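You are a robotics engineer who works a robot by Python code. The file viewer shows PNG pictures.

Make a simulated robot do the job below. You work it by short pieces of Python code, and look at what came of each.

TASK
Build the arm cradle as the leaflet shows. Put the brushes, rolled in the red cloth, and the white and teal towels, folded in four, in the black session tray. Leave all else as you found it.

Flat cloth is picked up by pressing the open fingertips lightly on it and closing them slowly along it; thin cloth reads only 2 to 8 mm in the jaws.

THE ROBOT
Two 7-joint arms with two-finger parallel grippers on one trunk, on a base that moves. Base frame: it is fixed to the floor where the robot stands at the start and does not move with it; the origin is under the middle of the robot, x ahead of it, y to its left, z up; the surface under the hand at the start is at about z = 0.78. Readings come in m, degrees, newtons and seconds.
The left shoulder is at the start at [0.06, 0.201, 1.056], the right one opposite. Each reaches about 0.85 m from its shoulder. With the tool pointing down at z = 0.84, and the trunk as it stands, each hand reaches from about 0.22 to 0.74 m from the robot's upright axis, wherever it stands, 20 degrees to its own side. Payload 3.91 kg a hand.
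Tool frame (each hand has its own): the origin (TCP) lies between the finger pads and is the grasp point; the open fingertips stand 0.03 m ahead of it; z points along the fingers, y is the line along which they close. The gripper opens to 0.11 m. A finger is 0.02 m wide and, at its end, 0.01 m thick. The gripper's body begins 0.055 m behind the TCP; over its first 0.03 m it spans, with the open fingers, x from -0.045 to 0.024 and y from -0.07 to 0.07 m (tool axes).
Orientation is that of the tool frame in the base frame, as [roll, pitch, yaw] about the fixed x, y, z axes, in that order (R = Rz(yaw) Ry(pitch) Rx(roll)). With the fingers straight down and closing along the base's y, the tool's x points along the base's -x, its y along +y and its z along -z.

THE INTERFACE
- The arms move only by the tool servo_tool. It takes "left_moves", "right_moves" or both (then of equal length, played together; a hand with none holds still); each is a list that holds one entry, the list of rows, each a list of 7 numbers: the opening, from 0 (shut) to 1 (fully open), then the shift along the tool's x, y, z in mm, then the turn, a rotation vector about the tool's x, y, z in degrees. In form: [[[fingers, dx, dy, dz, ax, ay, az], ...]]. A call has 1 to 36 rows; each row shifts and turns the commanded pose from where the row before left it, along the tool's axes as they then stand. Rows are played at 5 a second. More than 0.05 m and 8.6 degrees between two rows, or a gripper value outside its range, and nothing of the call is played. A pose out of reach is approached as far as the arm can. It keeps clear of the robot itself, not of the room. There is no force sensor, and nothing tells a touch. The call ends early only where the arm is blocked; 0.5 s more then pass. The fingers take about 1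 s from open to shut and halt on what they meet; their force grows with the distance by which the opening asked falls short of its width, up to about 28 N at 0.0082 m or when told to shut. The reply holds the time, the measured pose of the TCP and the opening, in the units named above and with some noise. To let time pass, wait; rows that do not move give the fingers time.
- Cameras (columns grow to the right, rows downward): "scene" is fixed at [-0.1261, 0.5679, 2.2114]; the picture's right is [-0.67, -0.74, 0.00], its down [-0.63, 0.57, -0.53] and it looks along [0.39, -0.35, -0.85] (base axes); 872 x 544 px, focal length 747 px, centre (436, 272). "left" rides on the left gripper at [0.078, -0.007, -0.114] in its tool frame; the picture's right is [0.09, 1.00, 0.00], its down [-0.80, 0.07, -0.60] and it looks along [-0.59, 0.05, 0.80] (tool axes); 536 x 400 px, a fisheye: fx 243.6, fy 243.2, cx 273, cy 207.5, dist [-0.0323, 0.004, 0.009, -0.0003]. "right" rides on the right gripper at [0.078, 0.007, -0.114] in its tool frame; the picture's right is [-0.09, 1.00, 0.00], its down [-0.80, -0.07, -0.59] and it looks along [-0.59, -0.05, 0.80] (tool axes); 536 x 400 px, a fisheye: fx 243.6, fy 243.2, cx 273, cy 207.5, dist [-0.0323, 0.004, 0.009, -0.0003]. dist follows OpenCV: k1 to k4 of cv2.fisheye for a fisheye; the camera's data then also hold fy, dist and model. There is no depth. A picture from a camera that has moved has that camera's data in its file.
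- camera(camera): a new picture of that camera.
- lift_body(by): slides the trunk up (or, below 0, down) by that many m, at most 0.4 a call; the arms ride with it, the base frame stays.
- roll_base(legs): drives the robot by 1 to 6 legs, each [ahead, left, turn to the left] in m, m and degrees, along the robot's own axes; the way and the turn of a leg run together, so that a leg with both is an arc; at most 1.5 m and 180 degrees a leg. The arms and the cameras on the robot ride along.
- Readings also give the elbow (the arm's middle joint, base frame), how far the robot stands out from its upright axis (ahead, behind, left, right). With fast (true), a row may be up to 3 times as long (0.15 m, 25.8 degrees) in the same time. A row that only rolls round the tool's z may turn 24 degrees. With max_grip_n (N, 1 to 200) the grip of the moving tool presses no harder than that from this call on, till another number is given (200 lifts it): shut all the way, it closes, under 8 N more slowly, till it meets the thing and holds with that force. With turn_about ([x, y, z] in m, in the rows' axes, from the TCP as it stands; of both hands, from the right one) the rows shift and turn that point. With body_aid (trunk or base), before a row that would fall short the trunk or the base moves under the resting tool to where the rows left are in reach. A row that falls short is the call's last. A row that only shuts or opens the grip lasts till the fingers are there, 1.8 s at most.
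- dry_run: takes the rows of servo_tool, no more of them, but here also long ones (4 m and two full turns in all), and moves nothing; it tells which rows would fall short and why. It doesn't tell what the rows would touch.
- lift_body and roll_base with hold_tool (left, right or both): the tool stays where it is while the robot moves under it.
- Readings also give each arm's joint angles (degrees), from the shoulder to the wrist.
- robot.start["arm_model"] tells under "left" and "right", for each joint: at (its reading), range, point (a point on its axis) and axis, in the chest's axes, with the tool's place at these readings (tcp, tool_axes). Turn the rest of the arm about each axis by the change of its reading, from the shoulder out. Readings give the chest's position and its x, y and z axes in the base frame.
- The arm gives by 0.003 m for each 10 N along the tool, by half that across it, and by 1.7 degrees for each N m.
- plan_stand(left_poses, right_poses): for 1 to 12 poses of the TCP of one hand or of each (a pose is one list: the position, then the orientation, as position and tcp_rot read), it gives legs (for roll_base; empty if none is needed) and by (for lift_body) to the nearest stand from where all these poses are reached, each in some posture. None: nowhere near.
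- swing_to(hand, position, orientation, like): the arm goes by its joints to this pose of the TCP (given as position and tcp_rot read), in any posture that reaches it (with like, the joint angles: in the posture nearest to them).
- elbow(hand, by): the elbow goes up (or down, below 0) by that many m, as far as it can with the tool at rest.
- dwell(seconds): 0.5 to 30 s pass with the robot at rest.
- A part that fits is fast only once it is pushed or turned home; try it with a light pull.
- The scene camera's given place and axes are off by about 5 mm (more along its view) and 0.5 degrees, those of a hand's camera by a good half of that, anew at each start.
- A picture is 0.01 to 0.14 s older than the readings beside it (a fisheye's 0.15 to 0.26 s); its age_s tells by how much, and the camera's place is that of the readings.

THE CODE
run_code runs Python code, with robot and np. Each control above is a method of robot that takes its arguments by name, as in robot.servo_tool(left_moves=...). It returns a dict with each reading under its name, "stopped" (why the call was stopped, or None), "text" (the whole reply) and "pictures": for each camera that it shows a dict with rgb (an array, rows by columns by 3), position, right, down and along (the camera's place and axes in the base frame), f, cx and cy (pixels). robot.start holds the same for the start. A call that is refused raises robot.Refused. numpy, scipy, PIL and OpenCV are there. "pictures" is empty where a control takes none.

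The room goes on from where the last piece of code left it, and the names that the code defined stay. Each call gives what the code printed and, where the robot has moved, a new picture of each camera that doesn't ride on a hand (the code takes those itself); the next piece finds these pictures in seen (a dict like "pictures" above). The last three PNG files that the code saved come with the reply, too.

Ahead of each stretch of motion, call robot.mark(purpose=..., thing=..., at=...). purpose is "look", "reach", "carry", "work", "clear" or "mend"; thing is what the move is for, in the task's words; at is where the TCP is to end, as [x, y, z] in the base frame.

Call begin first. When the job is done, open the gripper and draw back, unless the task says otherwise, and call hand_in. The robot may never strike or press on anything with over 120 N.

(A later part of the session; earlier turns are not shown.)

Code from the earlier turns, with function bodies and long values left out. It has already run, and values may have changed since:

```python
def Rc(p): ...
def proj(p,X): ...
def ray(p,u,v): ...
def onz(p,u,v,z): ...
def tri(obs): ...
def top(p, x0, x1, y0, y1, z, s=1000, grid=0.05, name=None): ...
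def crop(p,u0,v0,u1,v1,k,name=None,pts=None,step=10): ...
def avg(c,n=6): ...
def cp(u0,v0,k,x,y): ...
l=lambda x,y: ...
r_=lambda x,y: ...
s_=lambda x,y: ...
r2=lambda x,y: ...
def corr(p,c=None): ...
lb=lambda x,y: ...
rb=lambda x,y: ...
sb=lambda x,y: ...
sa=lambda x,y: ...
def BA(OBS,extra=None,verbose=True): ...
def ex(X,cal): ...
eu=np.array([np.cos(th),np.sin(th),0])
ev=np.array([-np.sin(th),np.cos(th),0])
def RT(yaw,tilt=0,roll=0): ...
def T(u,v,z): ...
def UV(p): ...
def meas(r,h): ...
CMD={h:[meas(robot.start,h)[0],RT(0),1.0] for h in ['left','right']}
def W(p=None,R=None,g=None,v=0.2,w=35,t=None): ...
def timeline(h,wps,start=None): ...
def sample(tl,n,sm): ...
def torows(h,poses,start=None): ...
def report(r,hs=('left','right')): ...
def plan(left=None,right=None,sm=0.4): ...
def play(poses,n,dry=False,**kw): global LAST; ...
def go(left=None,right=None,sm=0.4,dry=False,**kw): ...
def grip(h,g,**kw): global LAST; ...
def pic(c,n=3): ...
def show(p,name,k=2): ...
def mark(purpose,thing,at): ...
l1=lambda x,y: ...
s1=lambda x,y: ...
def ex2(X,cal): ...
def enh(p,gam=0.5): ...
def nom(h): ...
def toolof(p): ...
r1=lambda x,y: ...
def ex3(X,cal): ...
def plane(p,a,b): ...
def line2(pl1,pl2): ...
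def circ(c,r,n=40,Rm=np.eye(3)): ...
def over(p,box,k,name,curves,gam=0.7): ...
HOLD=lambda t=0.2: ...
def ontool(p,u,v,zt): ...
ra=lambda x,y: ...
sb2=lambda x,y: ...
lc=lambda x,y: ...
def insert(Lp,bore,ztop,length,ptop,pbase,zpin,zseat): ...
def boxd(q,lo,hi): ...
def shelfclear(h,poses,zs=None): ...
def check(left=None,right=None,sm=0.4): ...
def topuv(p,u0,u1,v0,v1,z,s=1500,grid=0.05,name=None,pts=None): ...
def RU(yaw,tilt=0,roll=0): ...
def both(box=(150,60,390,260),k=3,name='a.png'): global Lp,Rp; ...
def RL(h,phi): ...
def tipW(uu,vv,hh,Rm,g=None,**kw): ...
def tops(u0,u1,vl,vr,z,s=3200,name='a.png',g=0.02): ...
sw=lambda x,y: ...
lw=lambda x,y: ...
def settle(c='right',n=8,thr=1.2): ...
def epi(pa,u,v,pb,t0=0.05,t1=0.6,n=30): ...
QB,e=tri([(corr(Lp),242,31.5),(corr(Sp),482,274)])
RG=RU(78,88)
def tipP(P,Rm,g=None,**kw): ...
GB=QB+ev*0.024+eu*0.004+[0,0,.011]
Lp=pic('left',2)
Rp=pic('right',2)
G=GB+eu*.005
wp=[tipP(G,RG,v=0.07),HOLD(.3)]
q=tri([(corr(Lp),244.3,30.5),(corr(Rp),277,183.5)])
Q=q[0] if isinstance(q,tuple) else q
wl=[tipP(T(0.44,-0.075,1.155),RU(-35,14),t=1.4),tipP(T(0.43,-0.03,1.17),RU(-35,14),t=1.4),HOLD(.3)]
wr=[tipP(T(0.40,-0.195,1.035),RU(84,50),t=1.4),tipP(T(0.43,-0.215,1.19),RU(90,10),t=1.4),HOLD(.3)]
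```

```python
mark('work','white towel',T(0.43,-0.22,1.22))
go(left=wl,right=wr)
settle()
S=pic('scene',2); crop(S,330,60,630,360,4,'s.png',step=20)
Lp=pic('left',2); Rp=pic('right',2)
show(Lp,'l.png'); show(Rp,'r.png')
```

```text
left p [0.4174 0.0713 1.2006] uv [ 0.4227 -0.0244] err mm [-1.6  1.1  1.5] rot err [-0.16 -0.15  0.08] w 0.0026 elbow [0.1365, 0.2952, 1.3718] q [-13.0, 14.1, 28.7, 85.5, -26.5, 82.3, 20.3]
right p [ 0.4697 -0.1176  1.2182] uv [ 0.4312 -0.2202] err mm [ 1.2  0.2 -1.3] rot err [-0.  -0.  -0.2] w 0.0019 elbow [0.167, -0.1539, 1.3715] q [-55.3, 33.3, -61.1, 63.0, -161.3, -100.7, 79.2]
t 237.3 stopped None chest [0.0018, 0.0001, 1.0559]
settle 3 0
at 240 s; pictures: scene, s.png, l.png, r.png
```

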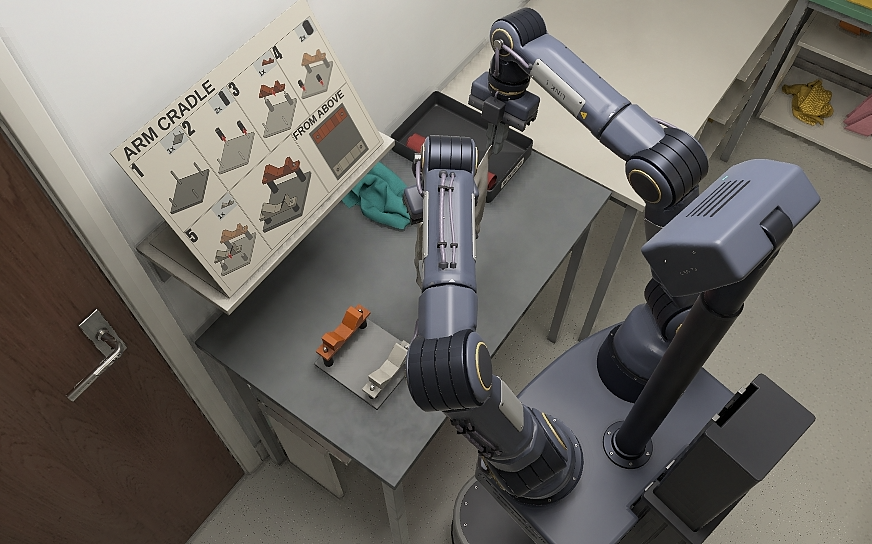

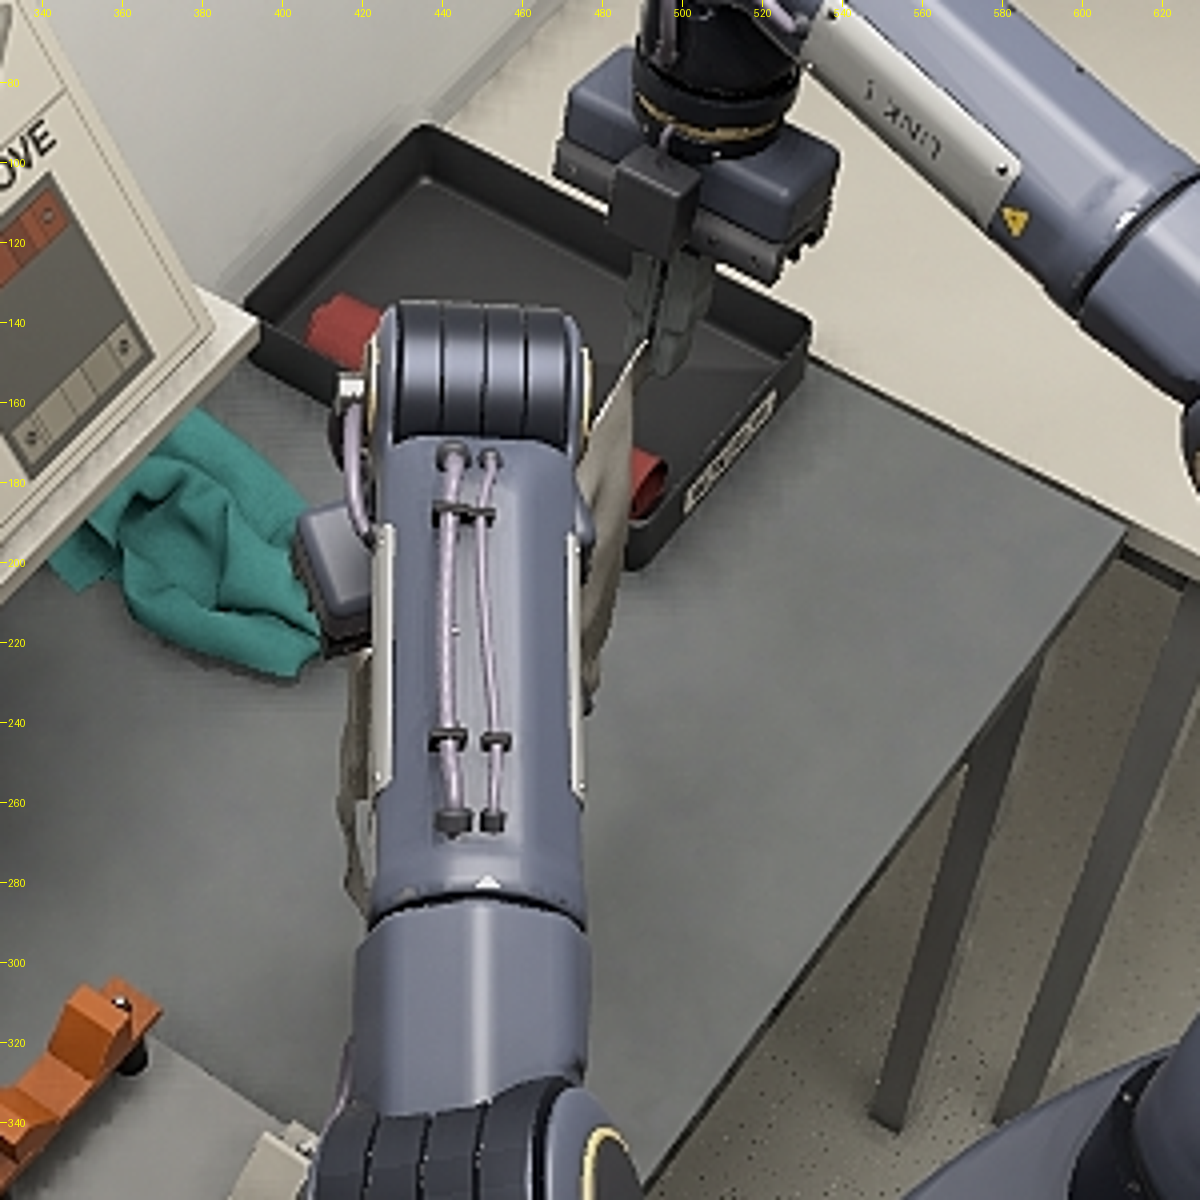

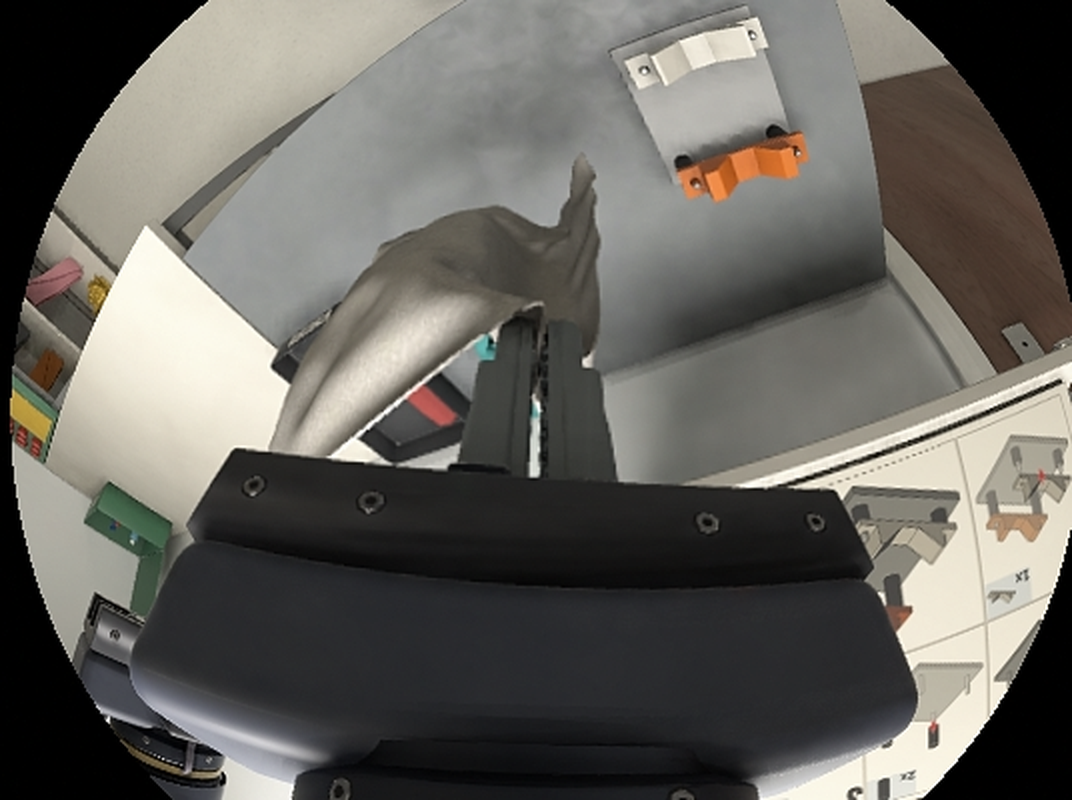

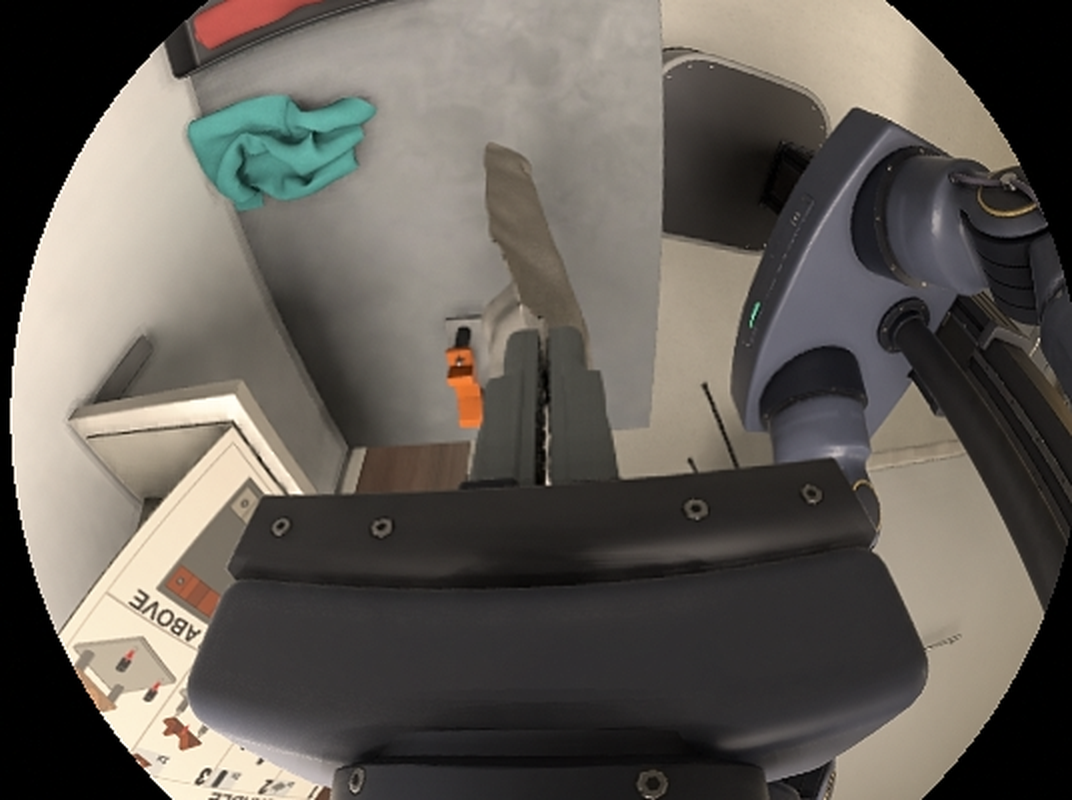

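```python
print([j['range'] for j in robot.start['arm_model']['right']['joints']] if 'joints' in robot.start['arm_model']['right'] else robot.start['arm_model']['right'])
wl=[tipP(T(0.43,-0.055,1.11),RU(-45,22),0.0,t=0.9),tipP(T(0.43,-0.06,1.10),RU(-48,25),0.38,t=0.6),tipP(T(0.43,-0.055,1.10),RU(-50,27),t=0.5),
    tipP(T(0.43,0.0,1.08),RU(-70,45),t=1.0),tipP(T(0.43,-0.02,1.0),RU(-90,65),t=1.1),HOLD(.3)]
check(left=wl)
```

```text
{'at': [-17.07, 33.21, 1.14, 84.81, -21.06, 69.67, 26.8], 'range': [[-129.0, 129.0], [-84.0, 118.0], [-147.0, 147.0], [2.0, 152.0], [-164.0, 164.0], [-115.0, 115.0], [-172.0, 172.0]], 'point': [[0.0581, -0.1466, -0.1509], [0.0578, -0.2019, 0.0003], [0.1107, -0.2157, 0.0856], [0.2341, -0.248, 0.2849], [0.3179, -0.2058, 0.2506], [0.4958, -0.1162, 0.1776], [0.4961, -0.1162, 0.1076]], 'axis': [[0.002, 0.3433, -0.9392], [-0.2943, 0.8978, 0.3276], [0.5217, -0.1363, 0.8422], [-0.3101, 0.8893, 0.336], [0.8387, 0.4224, -0.3438], [-0.4503, 0.8929, -0.0016], [0.0041, 0.0003, -1.0]], 'slides': [False, False, False, False, False, False, False], 'tcp': [0.4967, -0.1161, -0.0274], 'tool_axes': [[-1.0, 0.0007, -0.0041], [0.0007, 1.0, 0.0003], [0.0041, 0.0003, -1.0]]}
left shelf clearance min 0.111 at row 22; wrist reach max 0.473
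every row is in reach
at 240 s; pictures: scene
```

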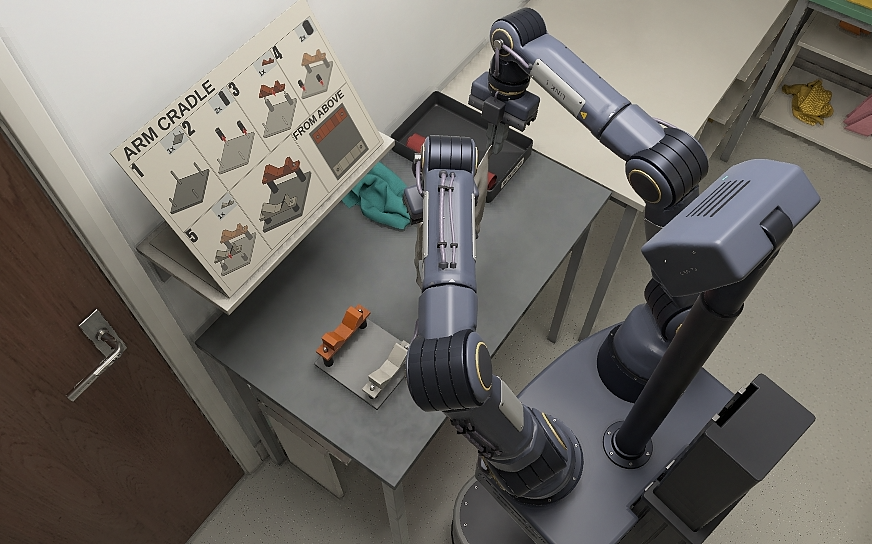

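```python
mark('reach','white towel second corner',T(0.43,0.0,1.01))
go(left=wl)
settle()
S=pic('scene',2); crop(S,380,90,600,310,5,'s.png',step=20)
Lp=pic('left',2); Rp=pic('right',2)
show(Lp,'l.png'); show(Rp,'r.png')
```

```text
left p [0.4176 0.1026 1.015 ] uv [0.43  0.006] err mm [ 0.2 -1.1  2.3] rot err [0.08 0.11 0.02] w 0.0414 elbow [0.1738, 0.3681, 1.3261] q [29.8, 22.8, 22.2, 119.8, 54.4, 47.3, -130.3]
t 245.7 stopped None chest [0.0019, 0.0005, 1.0563]
settle 5 0
at 251 s; pictures: scene, s.png, l.png, r.png
```

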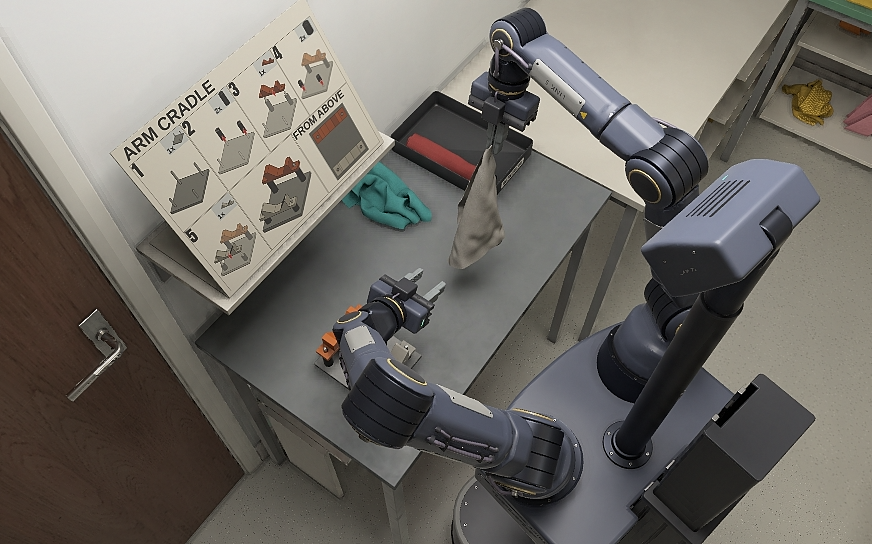

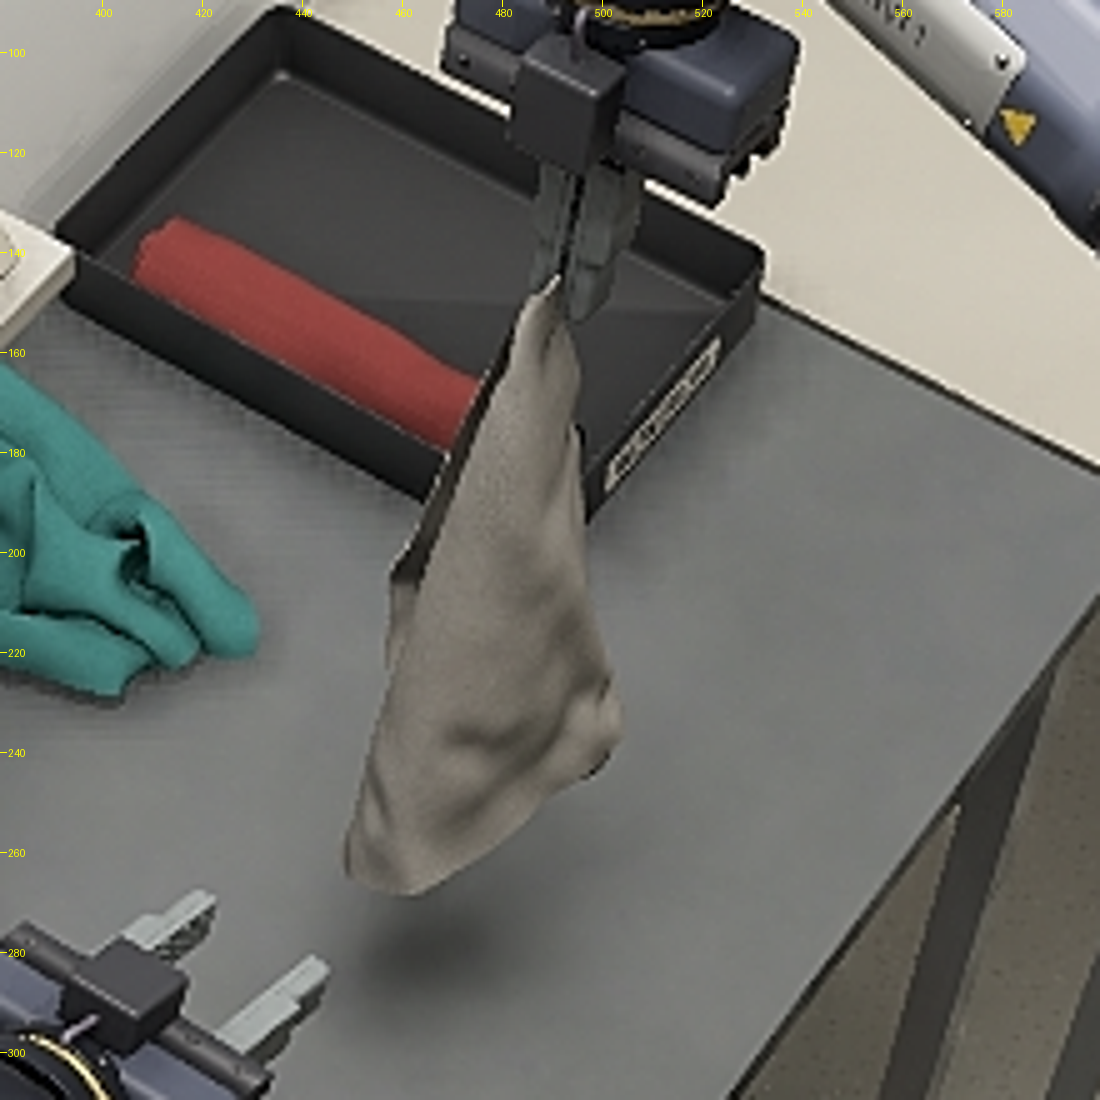

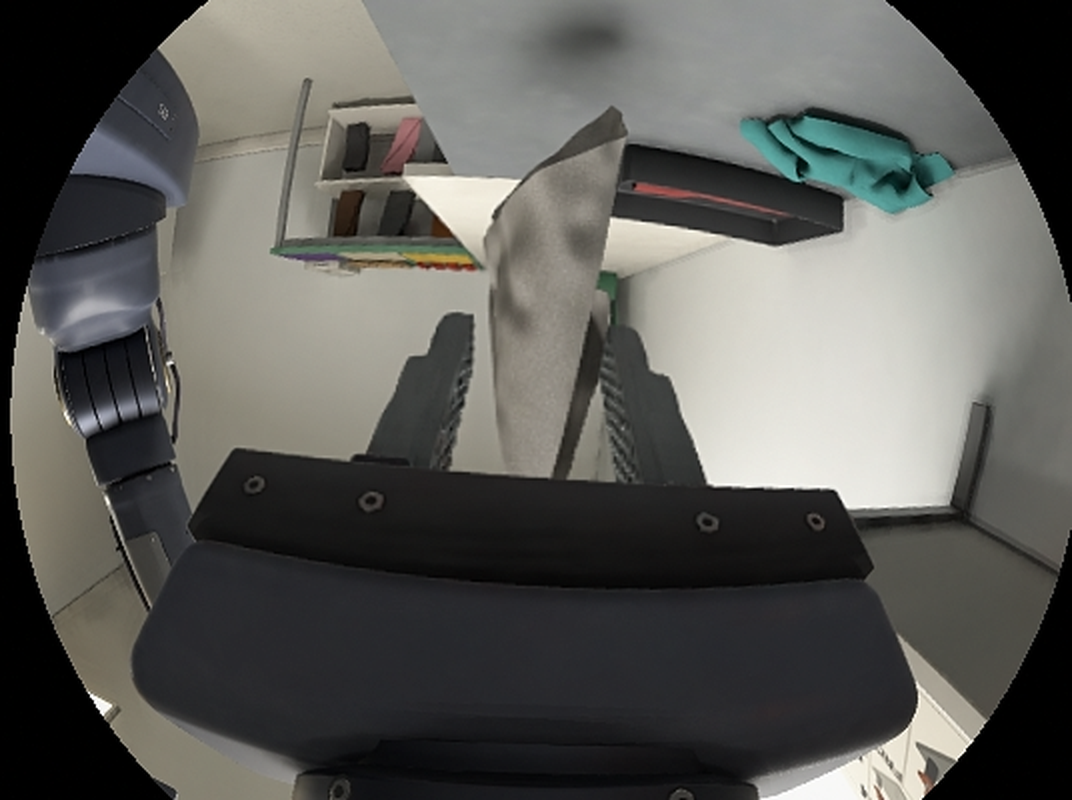

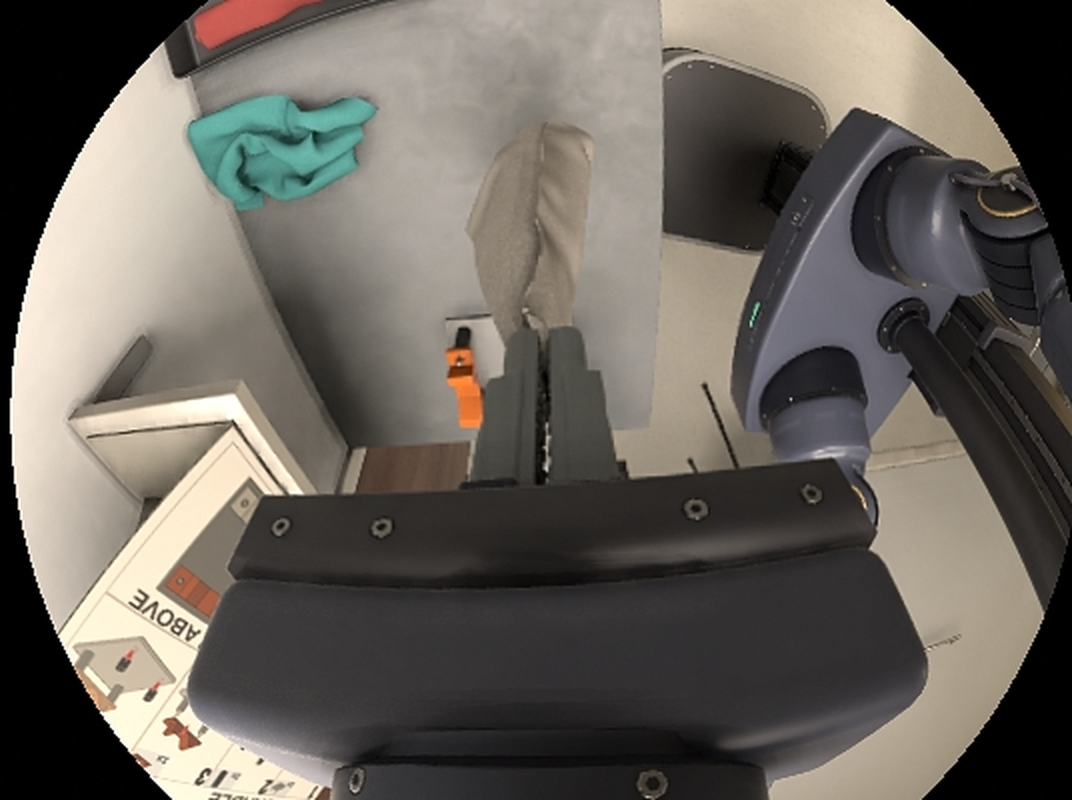

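```python
crop(enh(Lp,.8),220,40,340,250,5,'l.png',step=10)
crop(enh(Rp,.9),210,45,320,185,7,'r.png',step=10)
crop(enh(S,.8),430,130,520,280,7,'s.png',step=10)
for nm,o in dict(side=[(corr(S),458,204.5),(corr(Lp),299,146),(corr(Rp),233.5,116)],low=[(corr(S),449,262),(corr(Lp),306,53)]).items():
    X,e=tri(o);print(nm,UV(X),e,np.linalg.norm(X-T(0.43,-0.215,1.19)))
```

```text
side [ 0.4827 -0.1904  0.9866] [array([-0.7,  6.6]), array([ 6.7, 10.5]), array([ 2.9, -8.1])] 0.21152208609093642
low [ 0.4702 -0.1506  0.8522] [array([1.1, 1. ]), array([2.3, 1.1])] 0.34619464757255203
at 251 s; pictures: l.png, r.png, s.png
```

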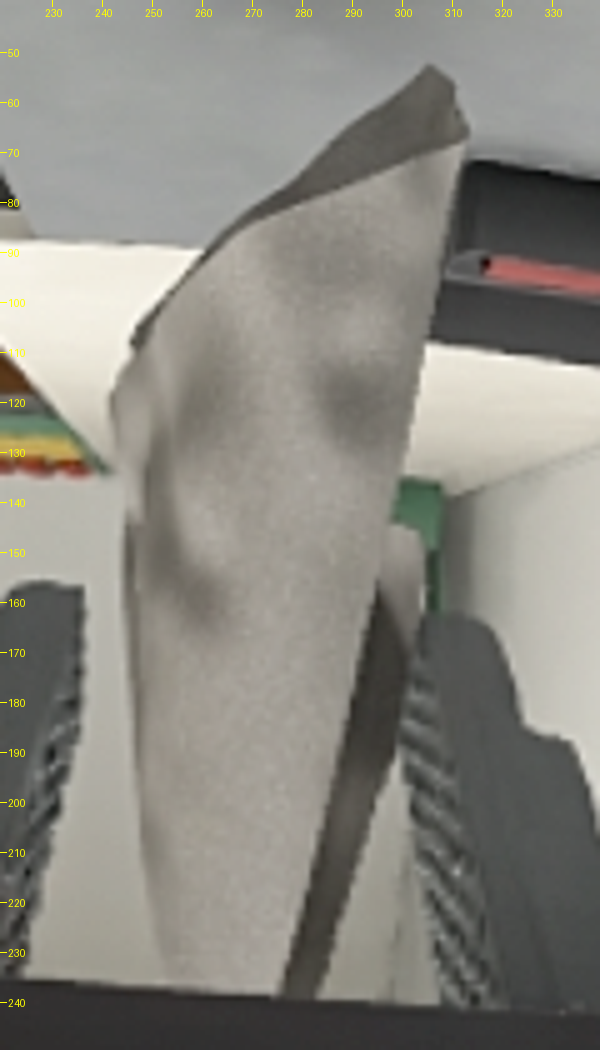

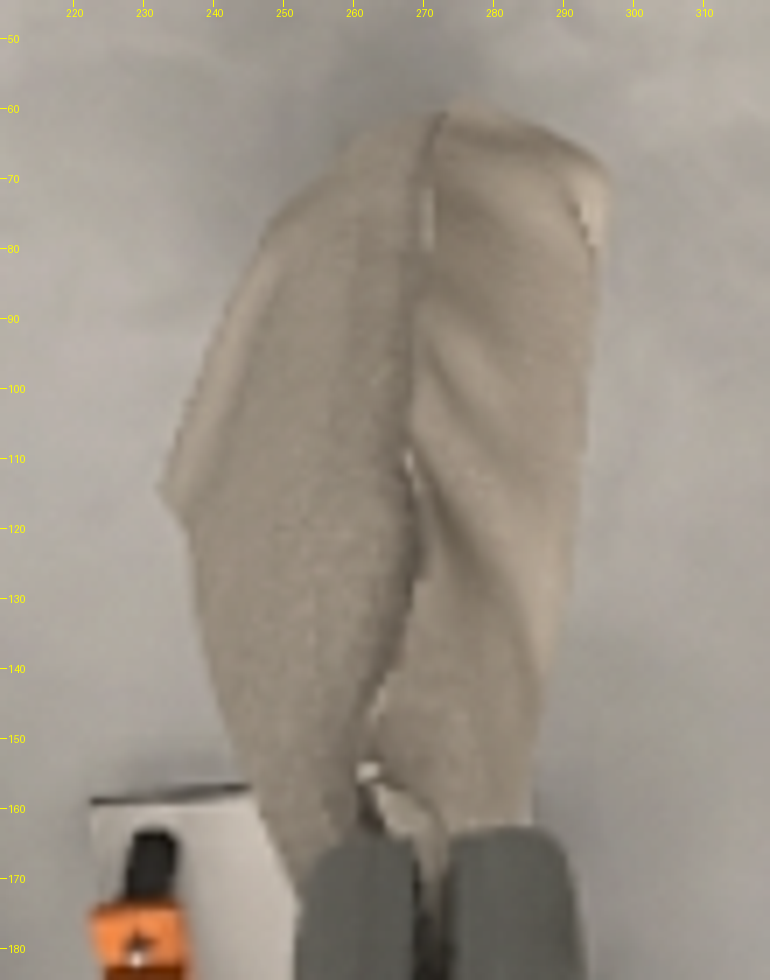

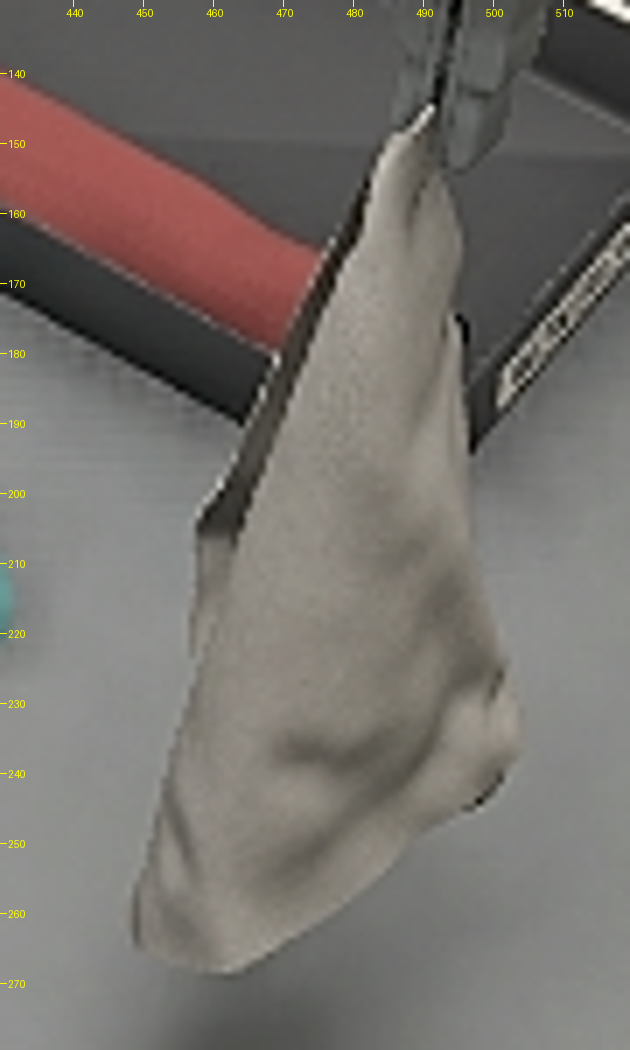

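```python
Sc=corr(S)
d=ray(Sc,458,204.3)
pts=[Sc['position']+d*(z-Sc['position'][2])/d[2] for z in np.arange(0.90,1.03,0.01)]
for q in pts: print(np.round(UV(q),3), np.round(proj(corr(Lp),q),1), np.round(proj(corr(Rp),q),1), round(np.linalg.norm(q-T(0.43,-0.215,1.19)),3))
crop(corr(enh(Lp,.7)),260,120,330,220,10,'l.png',pts=pts,step=10)
crop(corr(enh(Rp,.9)),210,45,320,185,7,'r.png',pts=pts,step=10)
```

```text
[ 0.526 -0.261  0.9  ] [327.4 109.7] [210.7  57.4] 0.309
[ 0.522 -0.255  0.91 ] [325.7 114.3] [212.5  61.4] 0.297
[ 0.518 -0.248  0.92 ] [324.  119.1] [214.3  65.7] 0.286
[ 0.514 -0.242  0.93 ] [322.1 124.1] [216.2  70.1] 0.274
[ 0.51  -0.235  0.94 ] [320.2 129.4] [218.2  74.7] 0.263
[ 0.506 -0.229  0.95 ] [318.1 134.9] [220.3  79.6] 0.252
[ 0.502 -0.223  0.96 ] [316.  140.6] [222.4  84.7] 0.241
[ 0.498 -0.216  0.97 ] [313.7 146.6] [224.7  90. ] 0.23
[ 0.494 -0.21   0.98 ] [311.4 152.8] [227.1  95.7] 0.22
[ 0.49  -0.203  0.99 ] [308.9 159.4] [229.6 101.5] 0.209
[ 0.486 -0.197  1.   ] [306.3 166.2] [232.3 107.7] 0.199
[ 0.482 -0.191  1.01 ] [303.6 173.3] [235.  114.1] 0.189
[ 0.478 -0.184  1.02 ] [300.8 180.7] [237.9 120.9] 0.179
at 251 s; pictures: l.png, r.png
```

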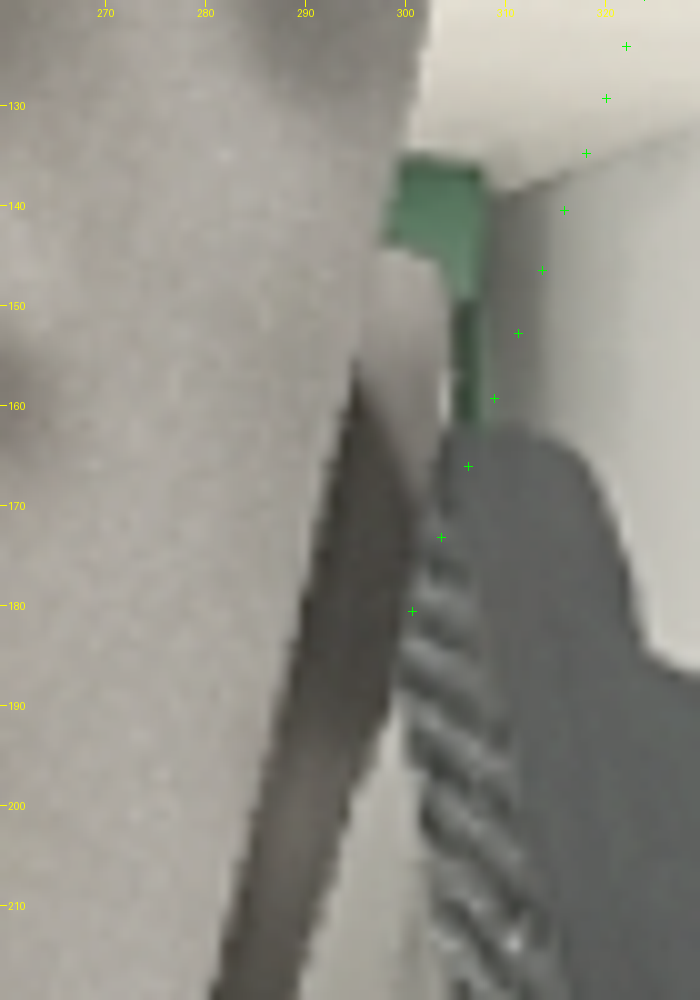

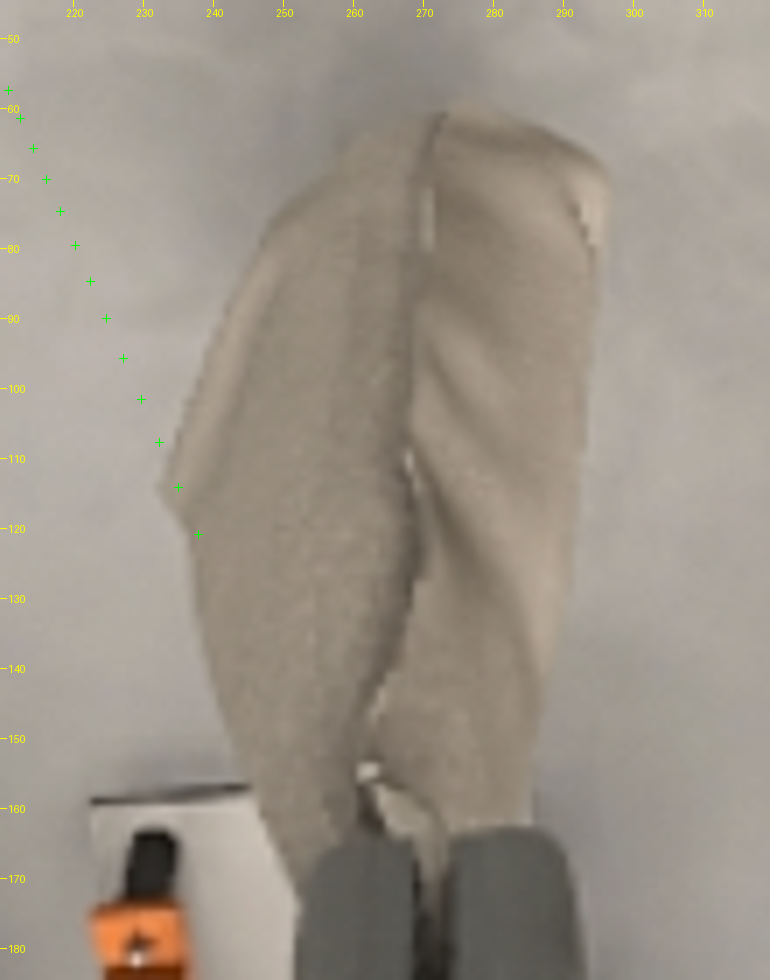

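```python
Lc=corr(Lp);Rc_=corr(Rp);Bt=T(0.43,-0.215,1.19)
def epi(p,u,v,others,zs):
    d=ray(p,u,v)
    out=[]
    for z in zs:
        q=p['position']+d*(z-p['position'][2])/d[2]; out.append(q)
        print(np.round(UV(q),3),[np.round(proj(o,q),1).tolist() for o in others],round(np.linalg.norm(q-Bt),3))
    return out
print('right 272,61'); a=epi(Rc_,272,61,[Sc,Lc],np.arange(0.86,1.0,0.02))
print('right 296,72'); b=epi(Rc_,296.5,72,[Sc,Lc],np.arange(0.86,1.0,0.02))
print('right 250,73'); c=epi(Rc_,250,73,[Sc,Lc],np.arange(0.86,1.0,0.02))
for nm,o in dict(a=[(Sc,449,263),(Lc,313,66)],b=[(Sc,460,268),(Lc,313,66)],c=[(Sc,497,244),(Lc,246,108)],d=[(Sc,503,235),(Lc,242,120)]).items():
    X,e=tri(o);print(nm,UV(X),e,np.linalg.norm(X-Bt),proj(Rc_,X))
```

```text
right 272,61
[ 0.425 -0.23   0.86 ] [[487.7, 245.9], [270.6, 75.1]] 0.33
[ 0.425 -0.234  0.88 ] [[489.3, 239.5], [269.4, 87.3]] 0.311
[ 0.425 -0.238  0.9  ] [[490.9, 233.0], [268.2, 99.7]] 0.291
[ 0.425 -0.242  0.92 ] [[492.6, 226.4], [267.0, 112.2]] 0.271
[ 0.425 -0.246  0.94 ] [[494.3, 219.7], [265.8, 124.7]] 0.252
[ 0.425 -0.25   0.96 ] [[496.0, 212.8], [264.7, 137.2]] 0.233
[ 0.424 -0.254  0.98 ] [[497.8, 205.8], [263.6, 149.6]] 0.214
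[ 0.424 -0.258  1.   ] [[499.6, 198.7], [262.5, 161.8]] 0.195
right 296,72
[ 0.382 -0.204  0.86 ] [[498.0, 263.7], [241.5, 67.8]] 0.334
[ 0.384 -0.209  0.88 ] [[499.2, 256.6], [241.5, 81.0]] 0.313
[ 0.386 -0.214  0.9  ] [[500.5, 249.4], [241.7, 94.3]] 0.293
[ 0.387 -0.219  0.92 ] [[501.9, 242.1], [241.8, 107.8]] 0.273
[ 0.389 -0.224  0.94 ] [[503.2, 234.6], [242.1, 121.2]] 0.254
[ 0.391 -0.229  0.96 ] [[504.6, 227.0], [242.4, 134.6]] 0.234
[ 0.393 -0.234  0.98 ] [[506.0, 219.2], [242.8, 147.7]] 0.214
[ 0.394 -0.24   1.   ] [[507.4, 211.3], [243.2, 160.6]] 0.195
right 250,73
[ 0.468 -0.211  0.86 ] [[466.4, 242.5], [299.8, 74.0]] 0.332
[ 0.466 -0.216  0.88 ] [[468.7, 236.3], [297.2, 86.6]] 0.312
[ 0.464 -0.22   0.9  ] [[471.1, 229.9], [294.6, 99.4]] 0.292
[ 0.462 -0.225  0.92 ] [[473.5, 223.4], [291.9, 112.4]] 0.272
[ 0.46 -0.23  0.94] [[476.0, 216.8], [289.2, 125.3]] 0.252
[ 0.458 -0.235  0.96 ] [[478.5, 210.1], [286.6, 138.2]] 0.233
[ 0.456 -0.24   0.98 ] [[481.1, 203.3], [284.0, 150.9]] 0.213
[ 0.454 -0.244  1.   ] [[483.8, 196.2], [281.4, 163.4]] 0.194
a [ 0.4703 -0.1389  0.8725] [array([-1.9, -1.4]), array([-3.8, -1.6])] 0.32892266183677243 [253.7367 108.8444]
b [ 0.4594 -0.1468  0.8658] [array([-6.7, -4.8]), array([-13.3,  -5.1])] 0.3325459900595607 [258.8646 103.3603]
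c [ 0.3935 -0.2085  0.9218] [array([-0.4, -0.3]), array([-0.6, -0.3])] 0.27075108102017276 [293.207   78.4302]
d [ 0.389  -0.2241  0.9383] [array([0.1, 0.1]), array([0.2, 0.1])] 0.25520023162161026 [296.3763  71.851 ]
at 251 s; pictures: none, as the robot has not moved
```

```python
def epi2(p,u,v,others,ds):
    d=ray(p,u,v)
    for s in ds:
        q=p['position']+d*s
        print(np.round(UV(q),3),[np.round(proj(o,q),1).tolist() for o in others],round(np.linalg.norm(q-Bt),3))
print('left 303,146'); epi2(Lc,303,146,[Sc,Rc_],np.arange(0.26,0.42,0.015))
print('left 297,144'); epi2(Lc,297,144,[Sc,Rc_],np.arange(0.26,0.42,0.015))
print('left 295,157'); epi2(Lc,295,157,[Sc,Rc_],np.arange(0.26,0.42,0.015))
S6=pic('scene',8);R6=pic('right',8);L6=pic('left',8)
def st(p,box,k,lo,hi,name):
    q=dict(p); q['rgb']=np.clip((p['rgb'].astype(float)-lo)/(hi-lo)*255,0,255).astype(np.uint8); return crop(q,*box,k,name,step=10)
st(S6,(440,135,510,275),8,30,170,'s.png'); st(R6,(220,50,310,180),8,110,185,'r.png'); st(L6,(235,45,325,240),6,50,190,'l.png')
```

```text
left 303,146
[ 0.466 -0.116  0.977] [[443.2, 242.2], [255.0, 145.6]] 0.237
[ 0.468 -0.131  0.976] [[446.5, 236.9], [252.3, 137.7]] 0.233
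[ 0.471 -0.146  0.975] [[449.7, 231.7], [249.5, 129.6]] 0.229
[ 0.473 -0.161  0.974] [[452.8, 226.5], [246.7, 121.3]] 0.226
[ 0.475 -0.175  0.974] [[455.9, 221.4], [243.7, 112.8]] 0.225
[ 0.478 -0.19   0.973] [[459.0, 216.4], [240.7, 104.2]] 0.224
[ 0.48  -0.205  0.972] [[462.1, 211.4], [237.7, 95.4]] 0.224
[ 0.482 -0.22   0.971] [[465.1, 206.5], [234.6, 86.4]] 0.226
[ 0.485 -0.235  0.97 ] [[468.1, 201.6], [231.4, 77.3]] 0.228
[ 0.487 -0.249  0.969] [[471.1, 196.7], [228.3, 68.2]] 0.231
[ 0.489 -0.264  0.968] [[474.1, 191.9], [225.1, 59.0]] 0.235
left 297,144
[ 0.46  -0.117  0.976] [[446.1, 243.9], [258.9, 144.2]] 0.237
[ 0.462 -0.132  0.975] [[449.5, 238.7], [256.5, 136.3]] 0.233
[ 0.464 -0.147  0.974] [[452.8, 233.6], [254.0, 128.1]] 0.229
[ 0.465 -0.162  0.973] [[456.1, 228.5], [251.5, 119.7]] 0.227
[ 0.467 -0.176  0.972] [[459.4, 223.5], [248.9, 111.1]] 0.225
[ 0.469 -0.191  0.971] [[462.7, 218.5], [246.2, 102.4]] 0.224
[ 0.471 -0.206  0.97 ] [[465.9, 213.6], [243.5, 93.4]] 0.224
[ 0.473 -0.221  0.969] [[469.0, 208.7], [240.7, 84.4]] 0.226
[ 0.475 -0.236  0.967] [[472.2, 203.9], [237.9, 75.2]] 0.228
[ 0.477 -0.251  0.966] [[475.3, 199.2], [235.1, 66.0]] 0.231
[ 0.479 -0.265  0.965] [[478.4, 194.4], [232.2, 56.7]] 0.235
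left 295,157
[ 0.459 -0.118  0.99 ] [[446.8, 239.8], [259.1, 148.3]] 0.224
[ 0.461 -0.133  0.99 ] [[450.2, 234.4], [256.6, 140.4]] 0.219
[ 0.463 -0.147  0.989] [[453.6, 229.0], [254.1, 132.2]] 0.214
[ 0.464 -0.162  0.989] [[457.0, 223.7], [251.4, 123.8]] 0.21
[ 0.466 -0.177  0.989] [[460.4, 218.4], [248.7, 115.1]] 0.208
[ 0.468 -0.192  0.989] [[463.7, 213.2], [245.9, 106.1]] 0.206
[ 0.47  -0.207  0.989] [[466.9, 208.0], [243.0, 96.9]] 0.206
[ 0.472 -0.222  0.988] [[470.2, 202.9], [240.0, 87.5]] 0.206
[ 0.474 -0.237  0.988] [[473.4, 197.8], [237.0, 78.0]] 0.208
[ 0.476 -0.252  0.988] [[476.6, 192.8], [234.0, 68.3]] 0.21
[ 0.478 -0.267  0.988] [[479.8, 187.8], [230.9, 58.5]] 0.214
at 251 s; pictures: s.png, r.png, l.png
```

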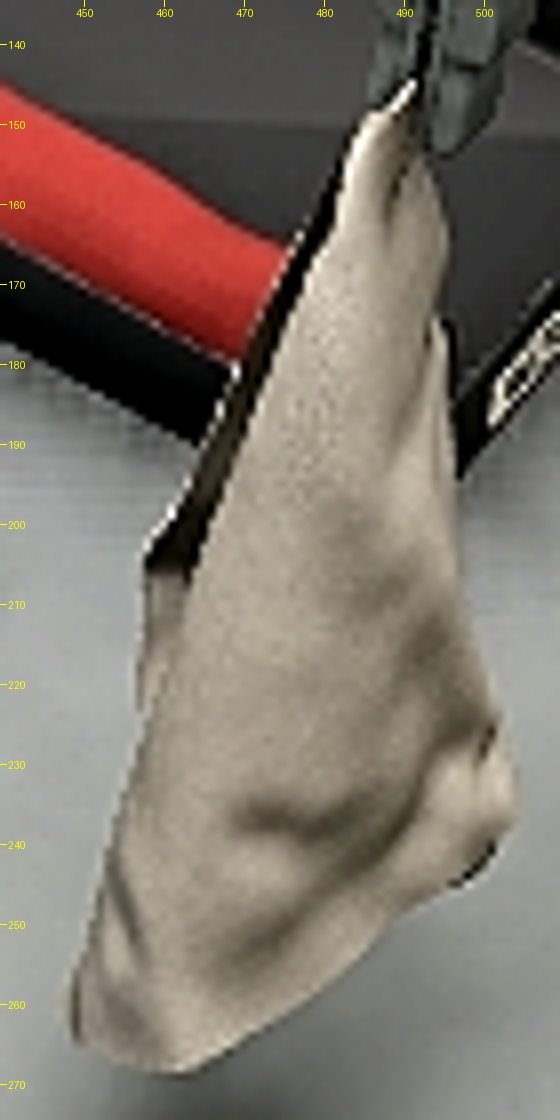

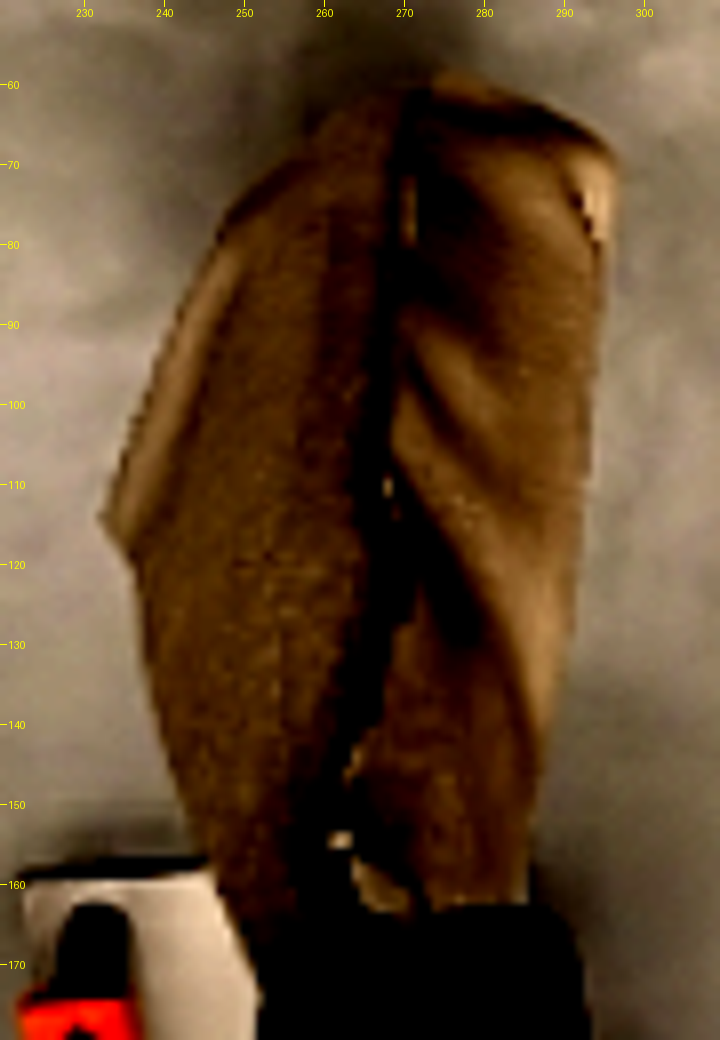

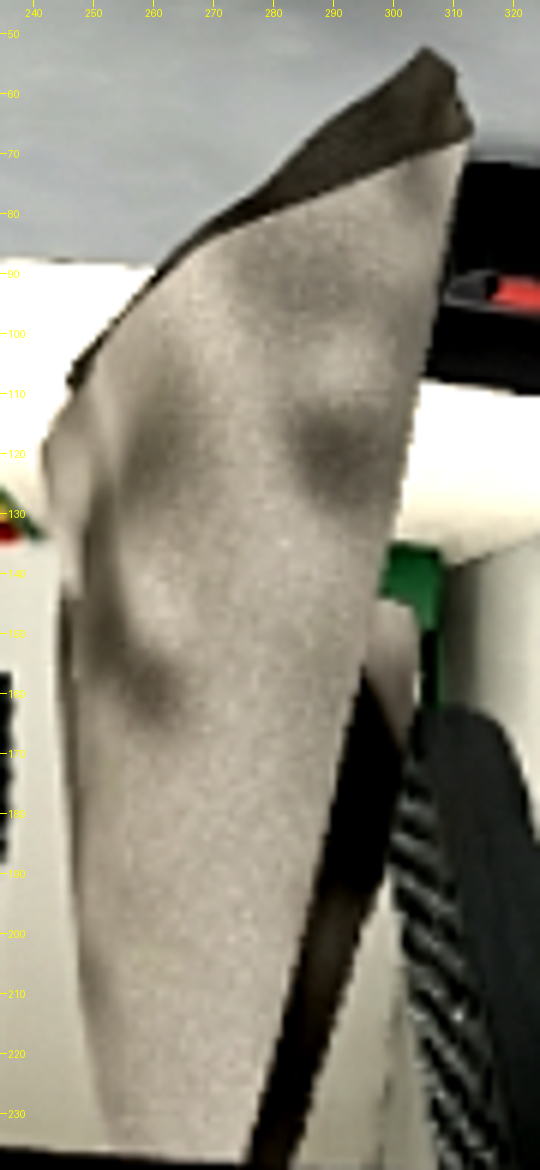

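```python
QA=T(0.475,-0.176,0.974)
RA=RU(-108,78)
n=0.951*eu-0.309*ev
GA=QA-RA[:,0]*0.007-RA[:,2]*0.007+n*0.006   # TCP
print(UV(GA),RA.T@n)
wl=[W(GA-RA[:,2]*0.06,RA,0.27,v=0.12),HOLD(.3)]
check(left=wl)
mark('reach','white towel second corner',GA)
go(left=wl)
S=pic('scene',4);Lp=pic('left',4);Rp=pic('right',2)
crop(corr(enh(S,.8)),420,170,520,280,8,'s.png',pts=[QA])
crop(corr(enh(Lp,.8)),200,60,350,240,6,'l.png',pts=[QA])
```

```text
[ 0.4824 -0.1727  0.9823] [-0.      0.9999  0.    ]
left shelf clearance min 0.052 at row 7; wrist reach max 0.472
every row is in reach
left p [ 0.514  -0.0038  0.9957] uv [ 0.5    -0.1193] err mm [ 0.  -2.5  0.9] rot err [ 0.11  0.07 -0.09] w 0.03 elbow [0.3182, 0.3433, 1.2214] q [16.1, 53.0, 24.7, 87.8, 46.0, 58.8, -124.0]
t 253.1 stopped None chest [0.0038, 0.0001, 1.0557]
at 253 s; pictures: scene, s.png, l.png
```

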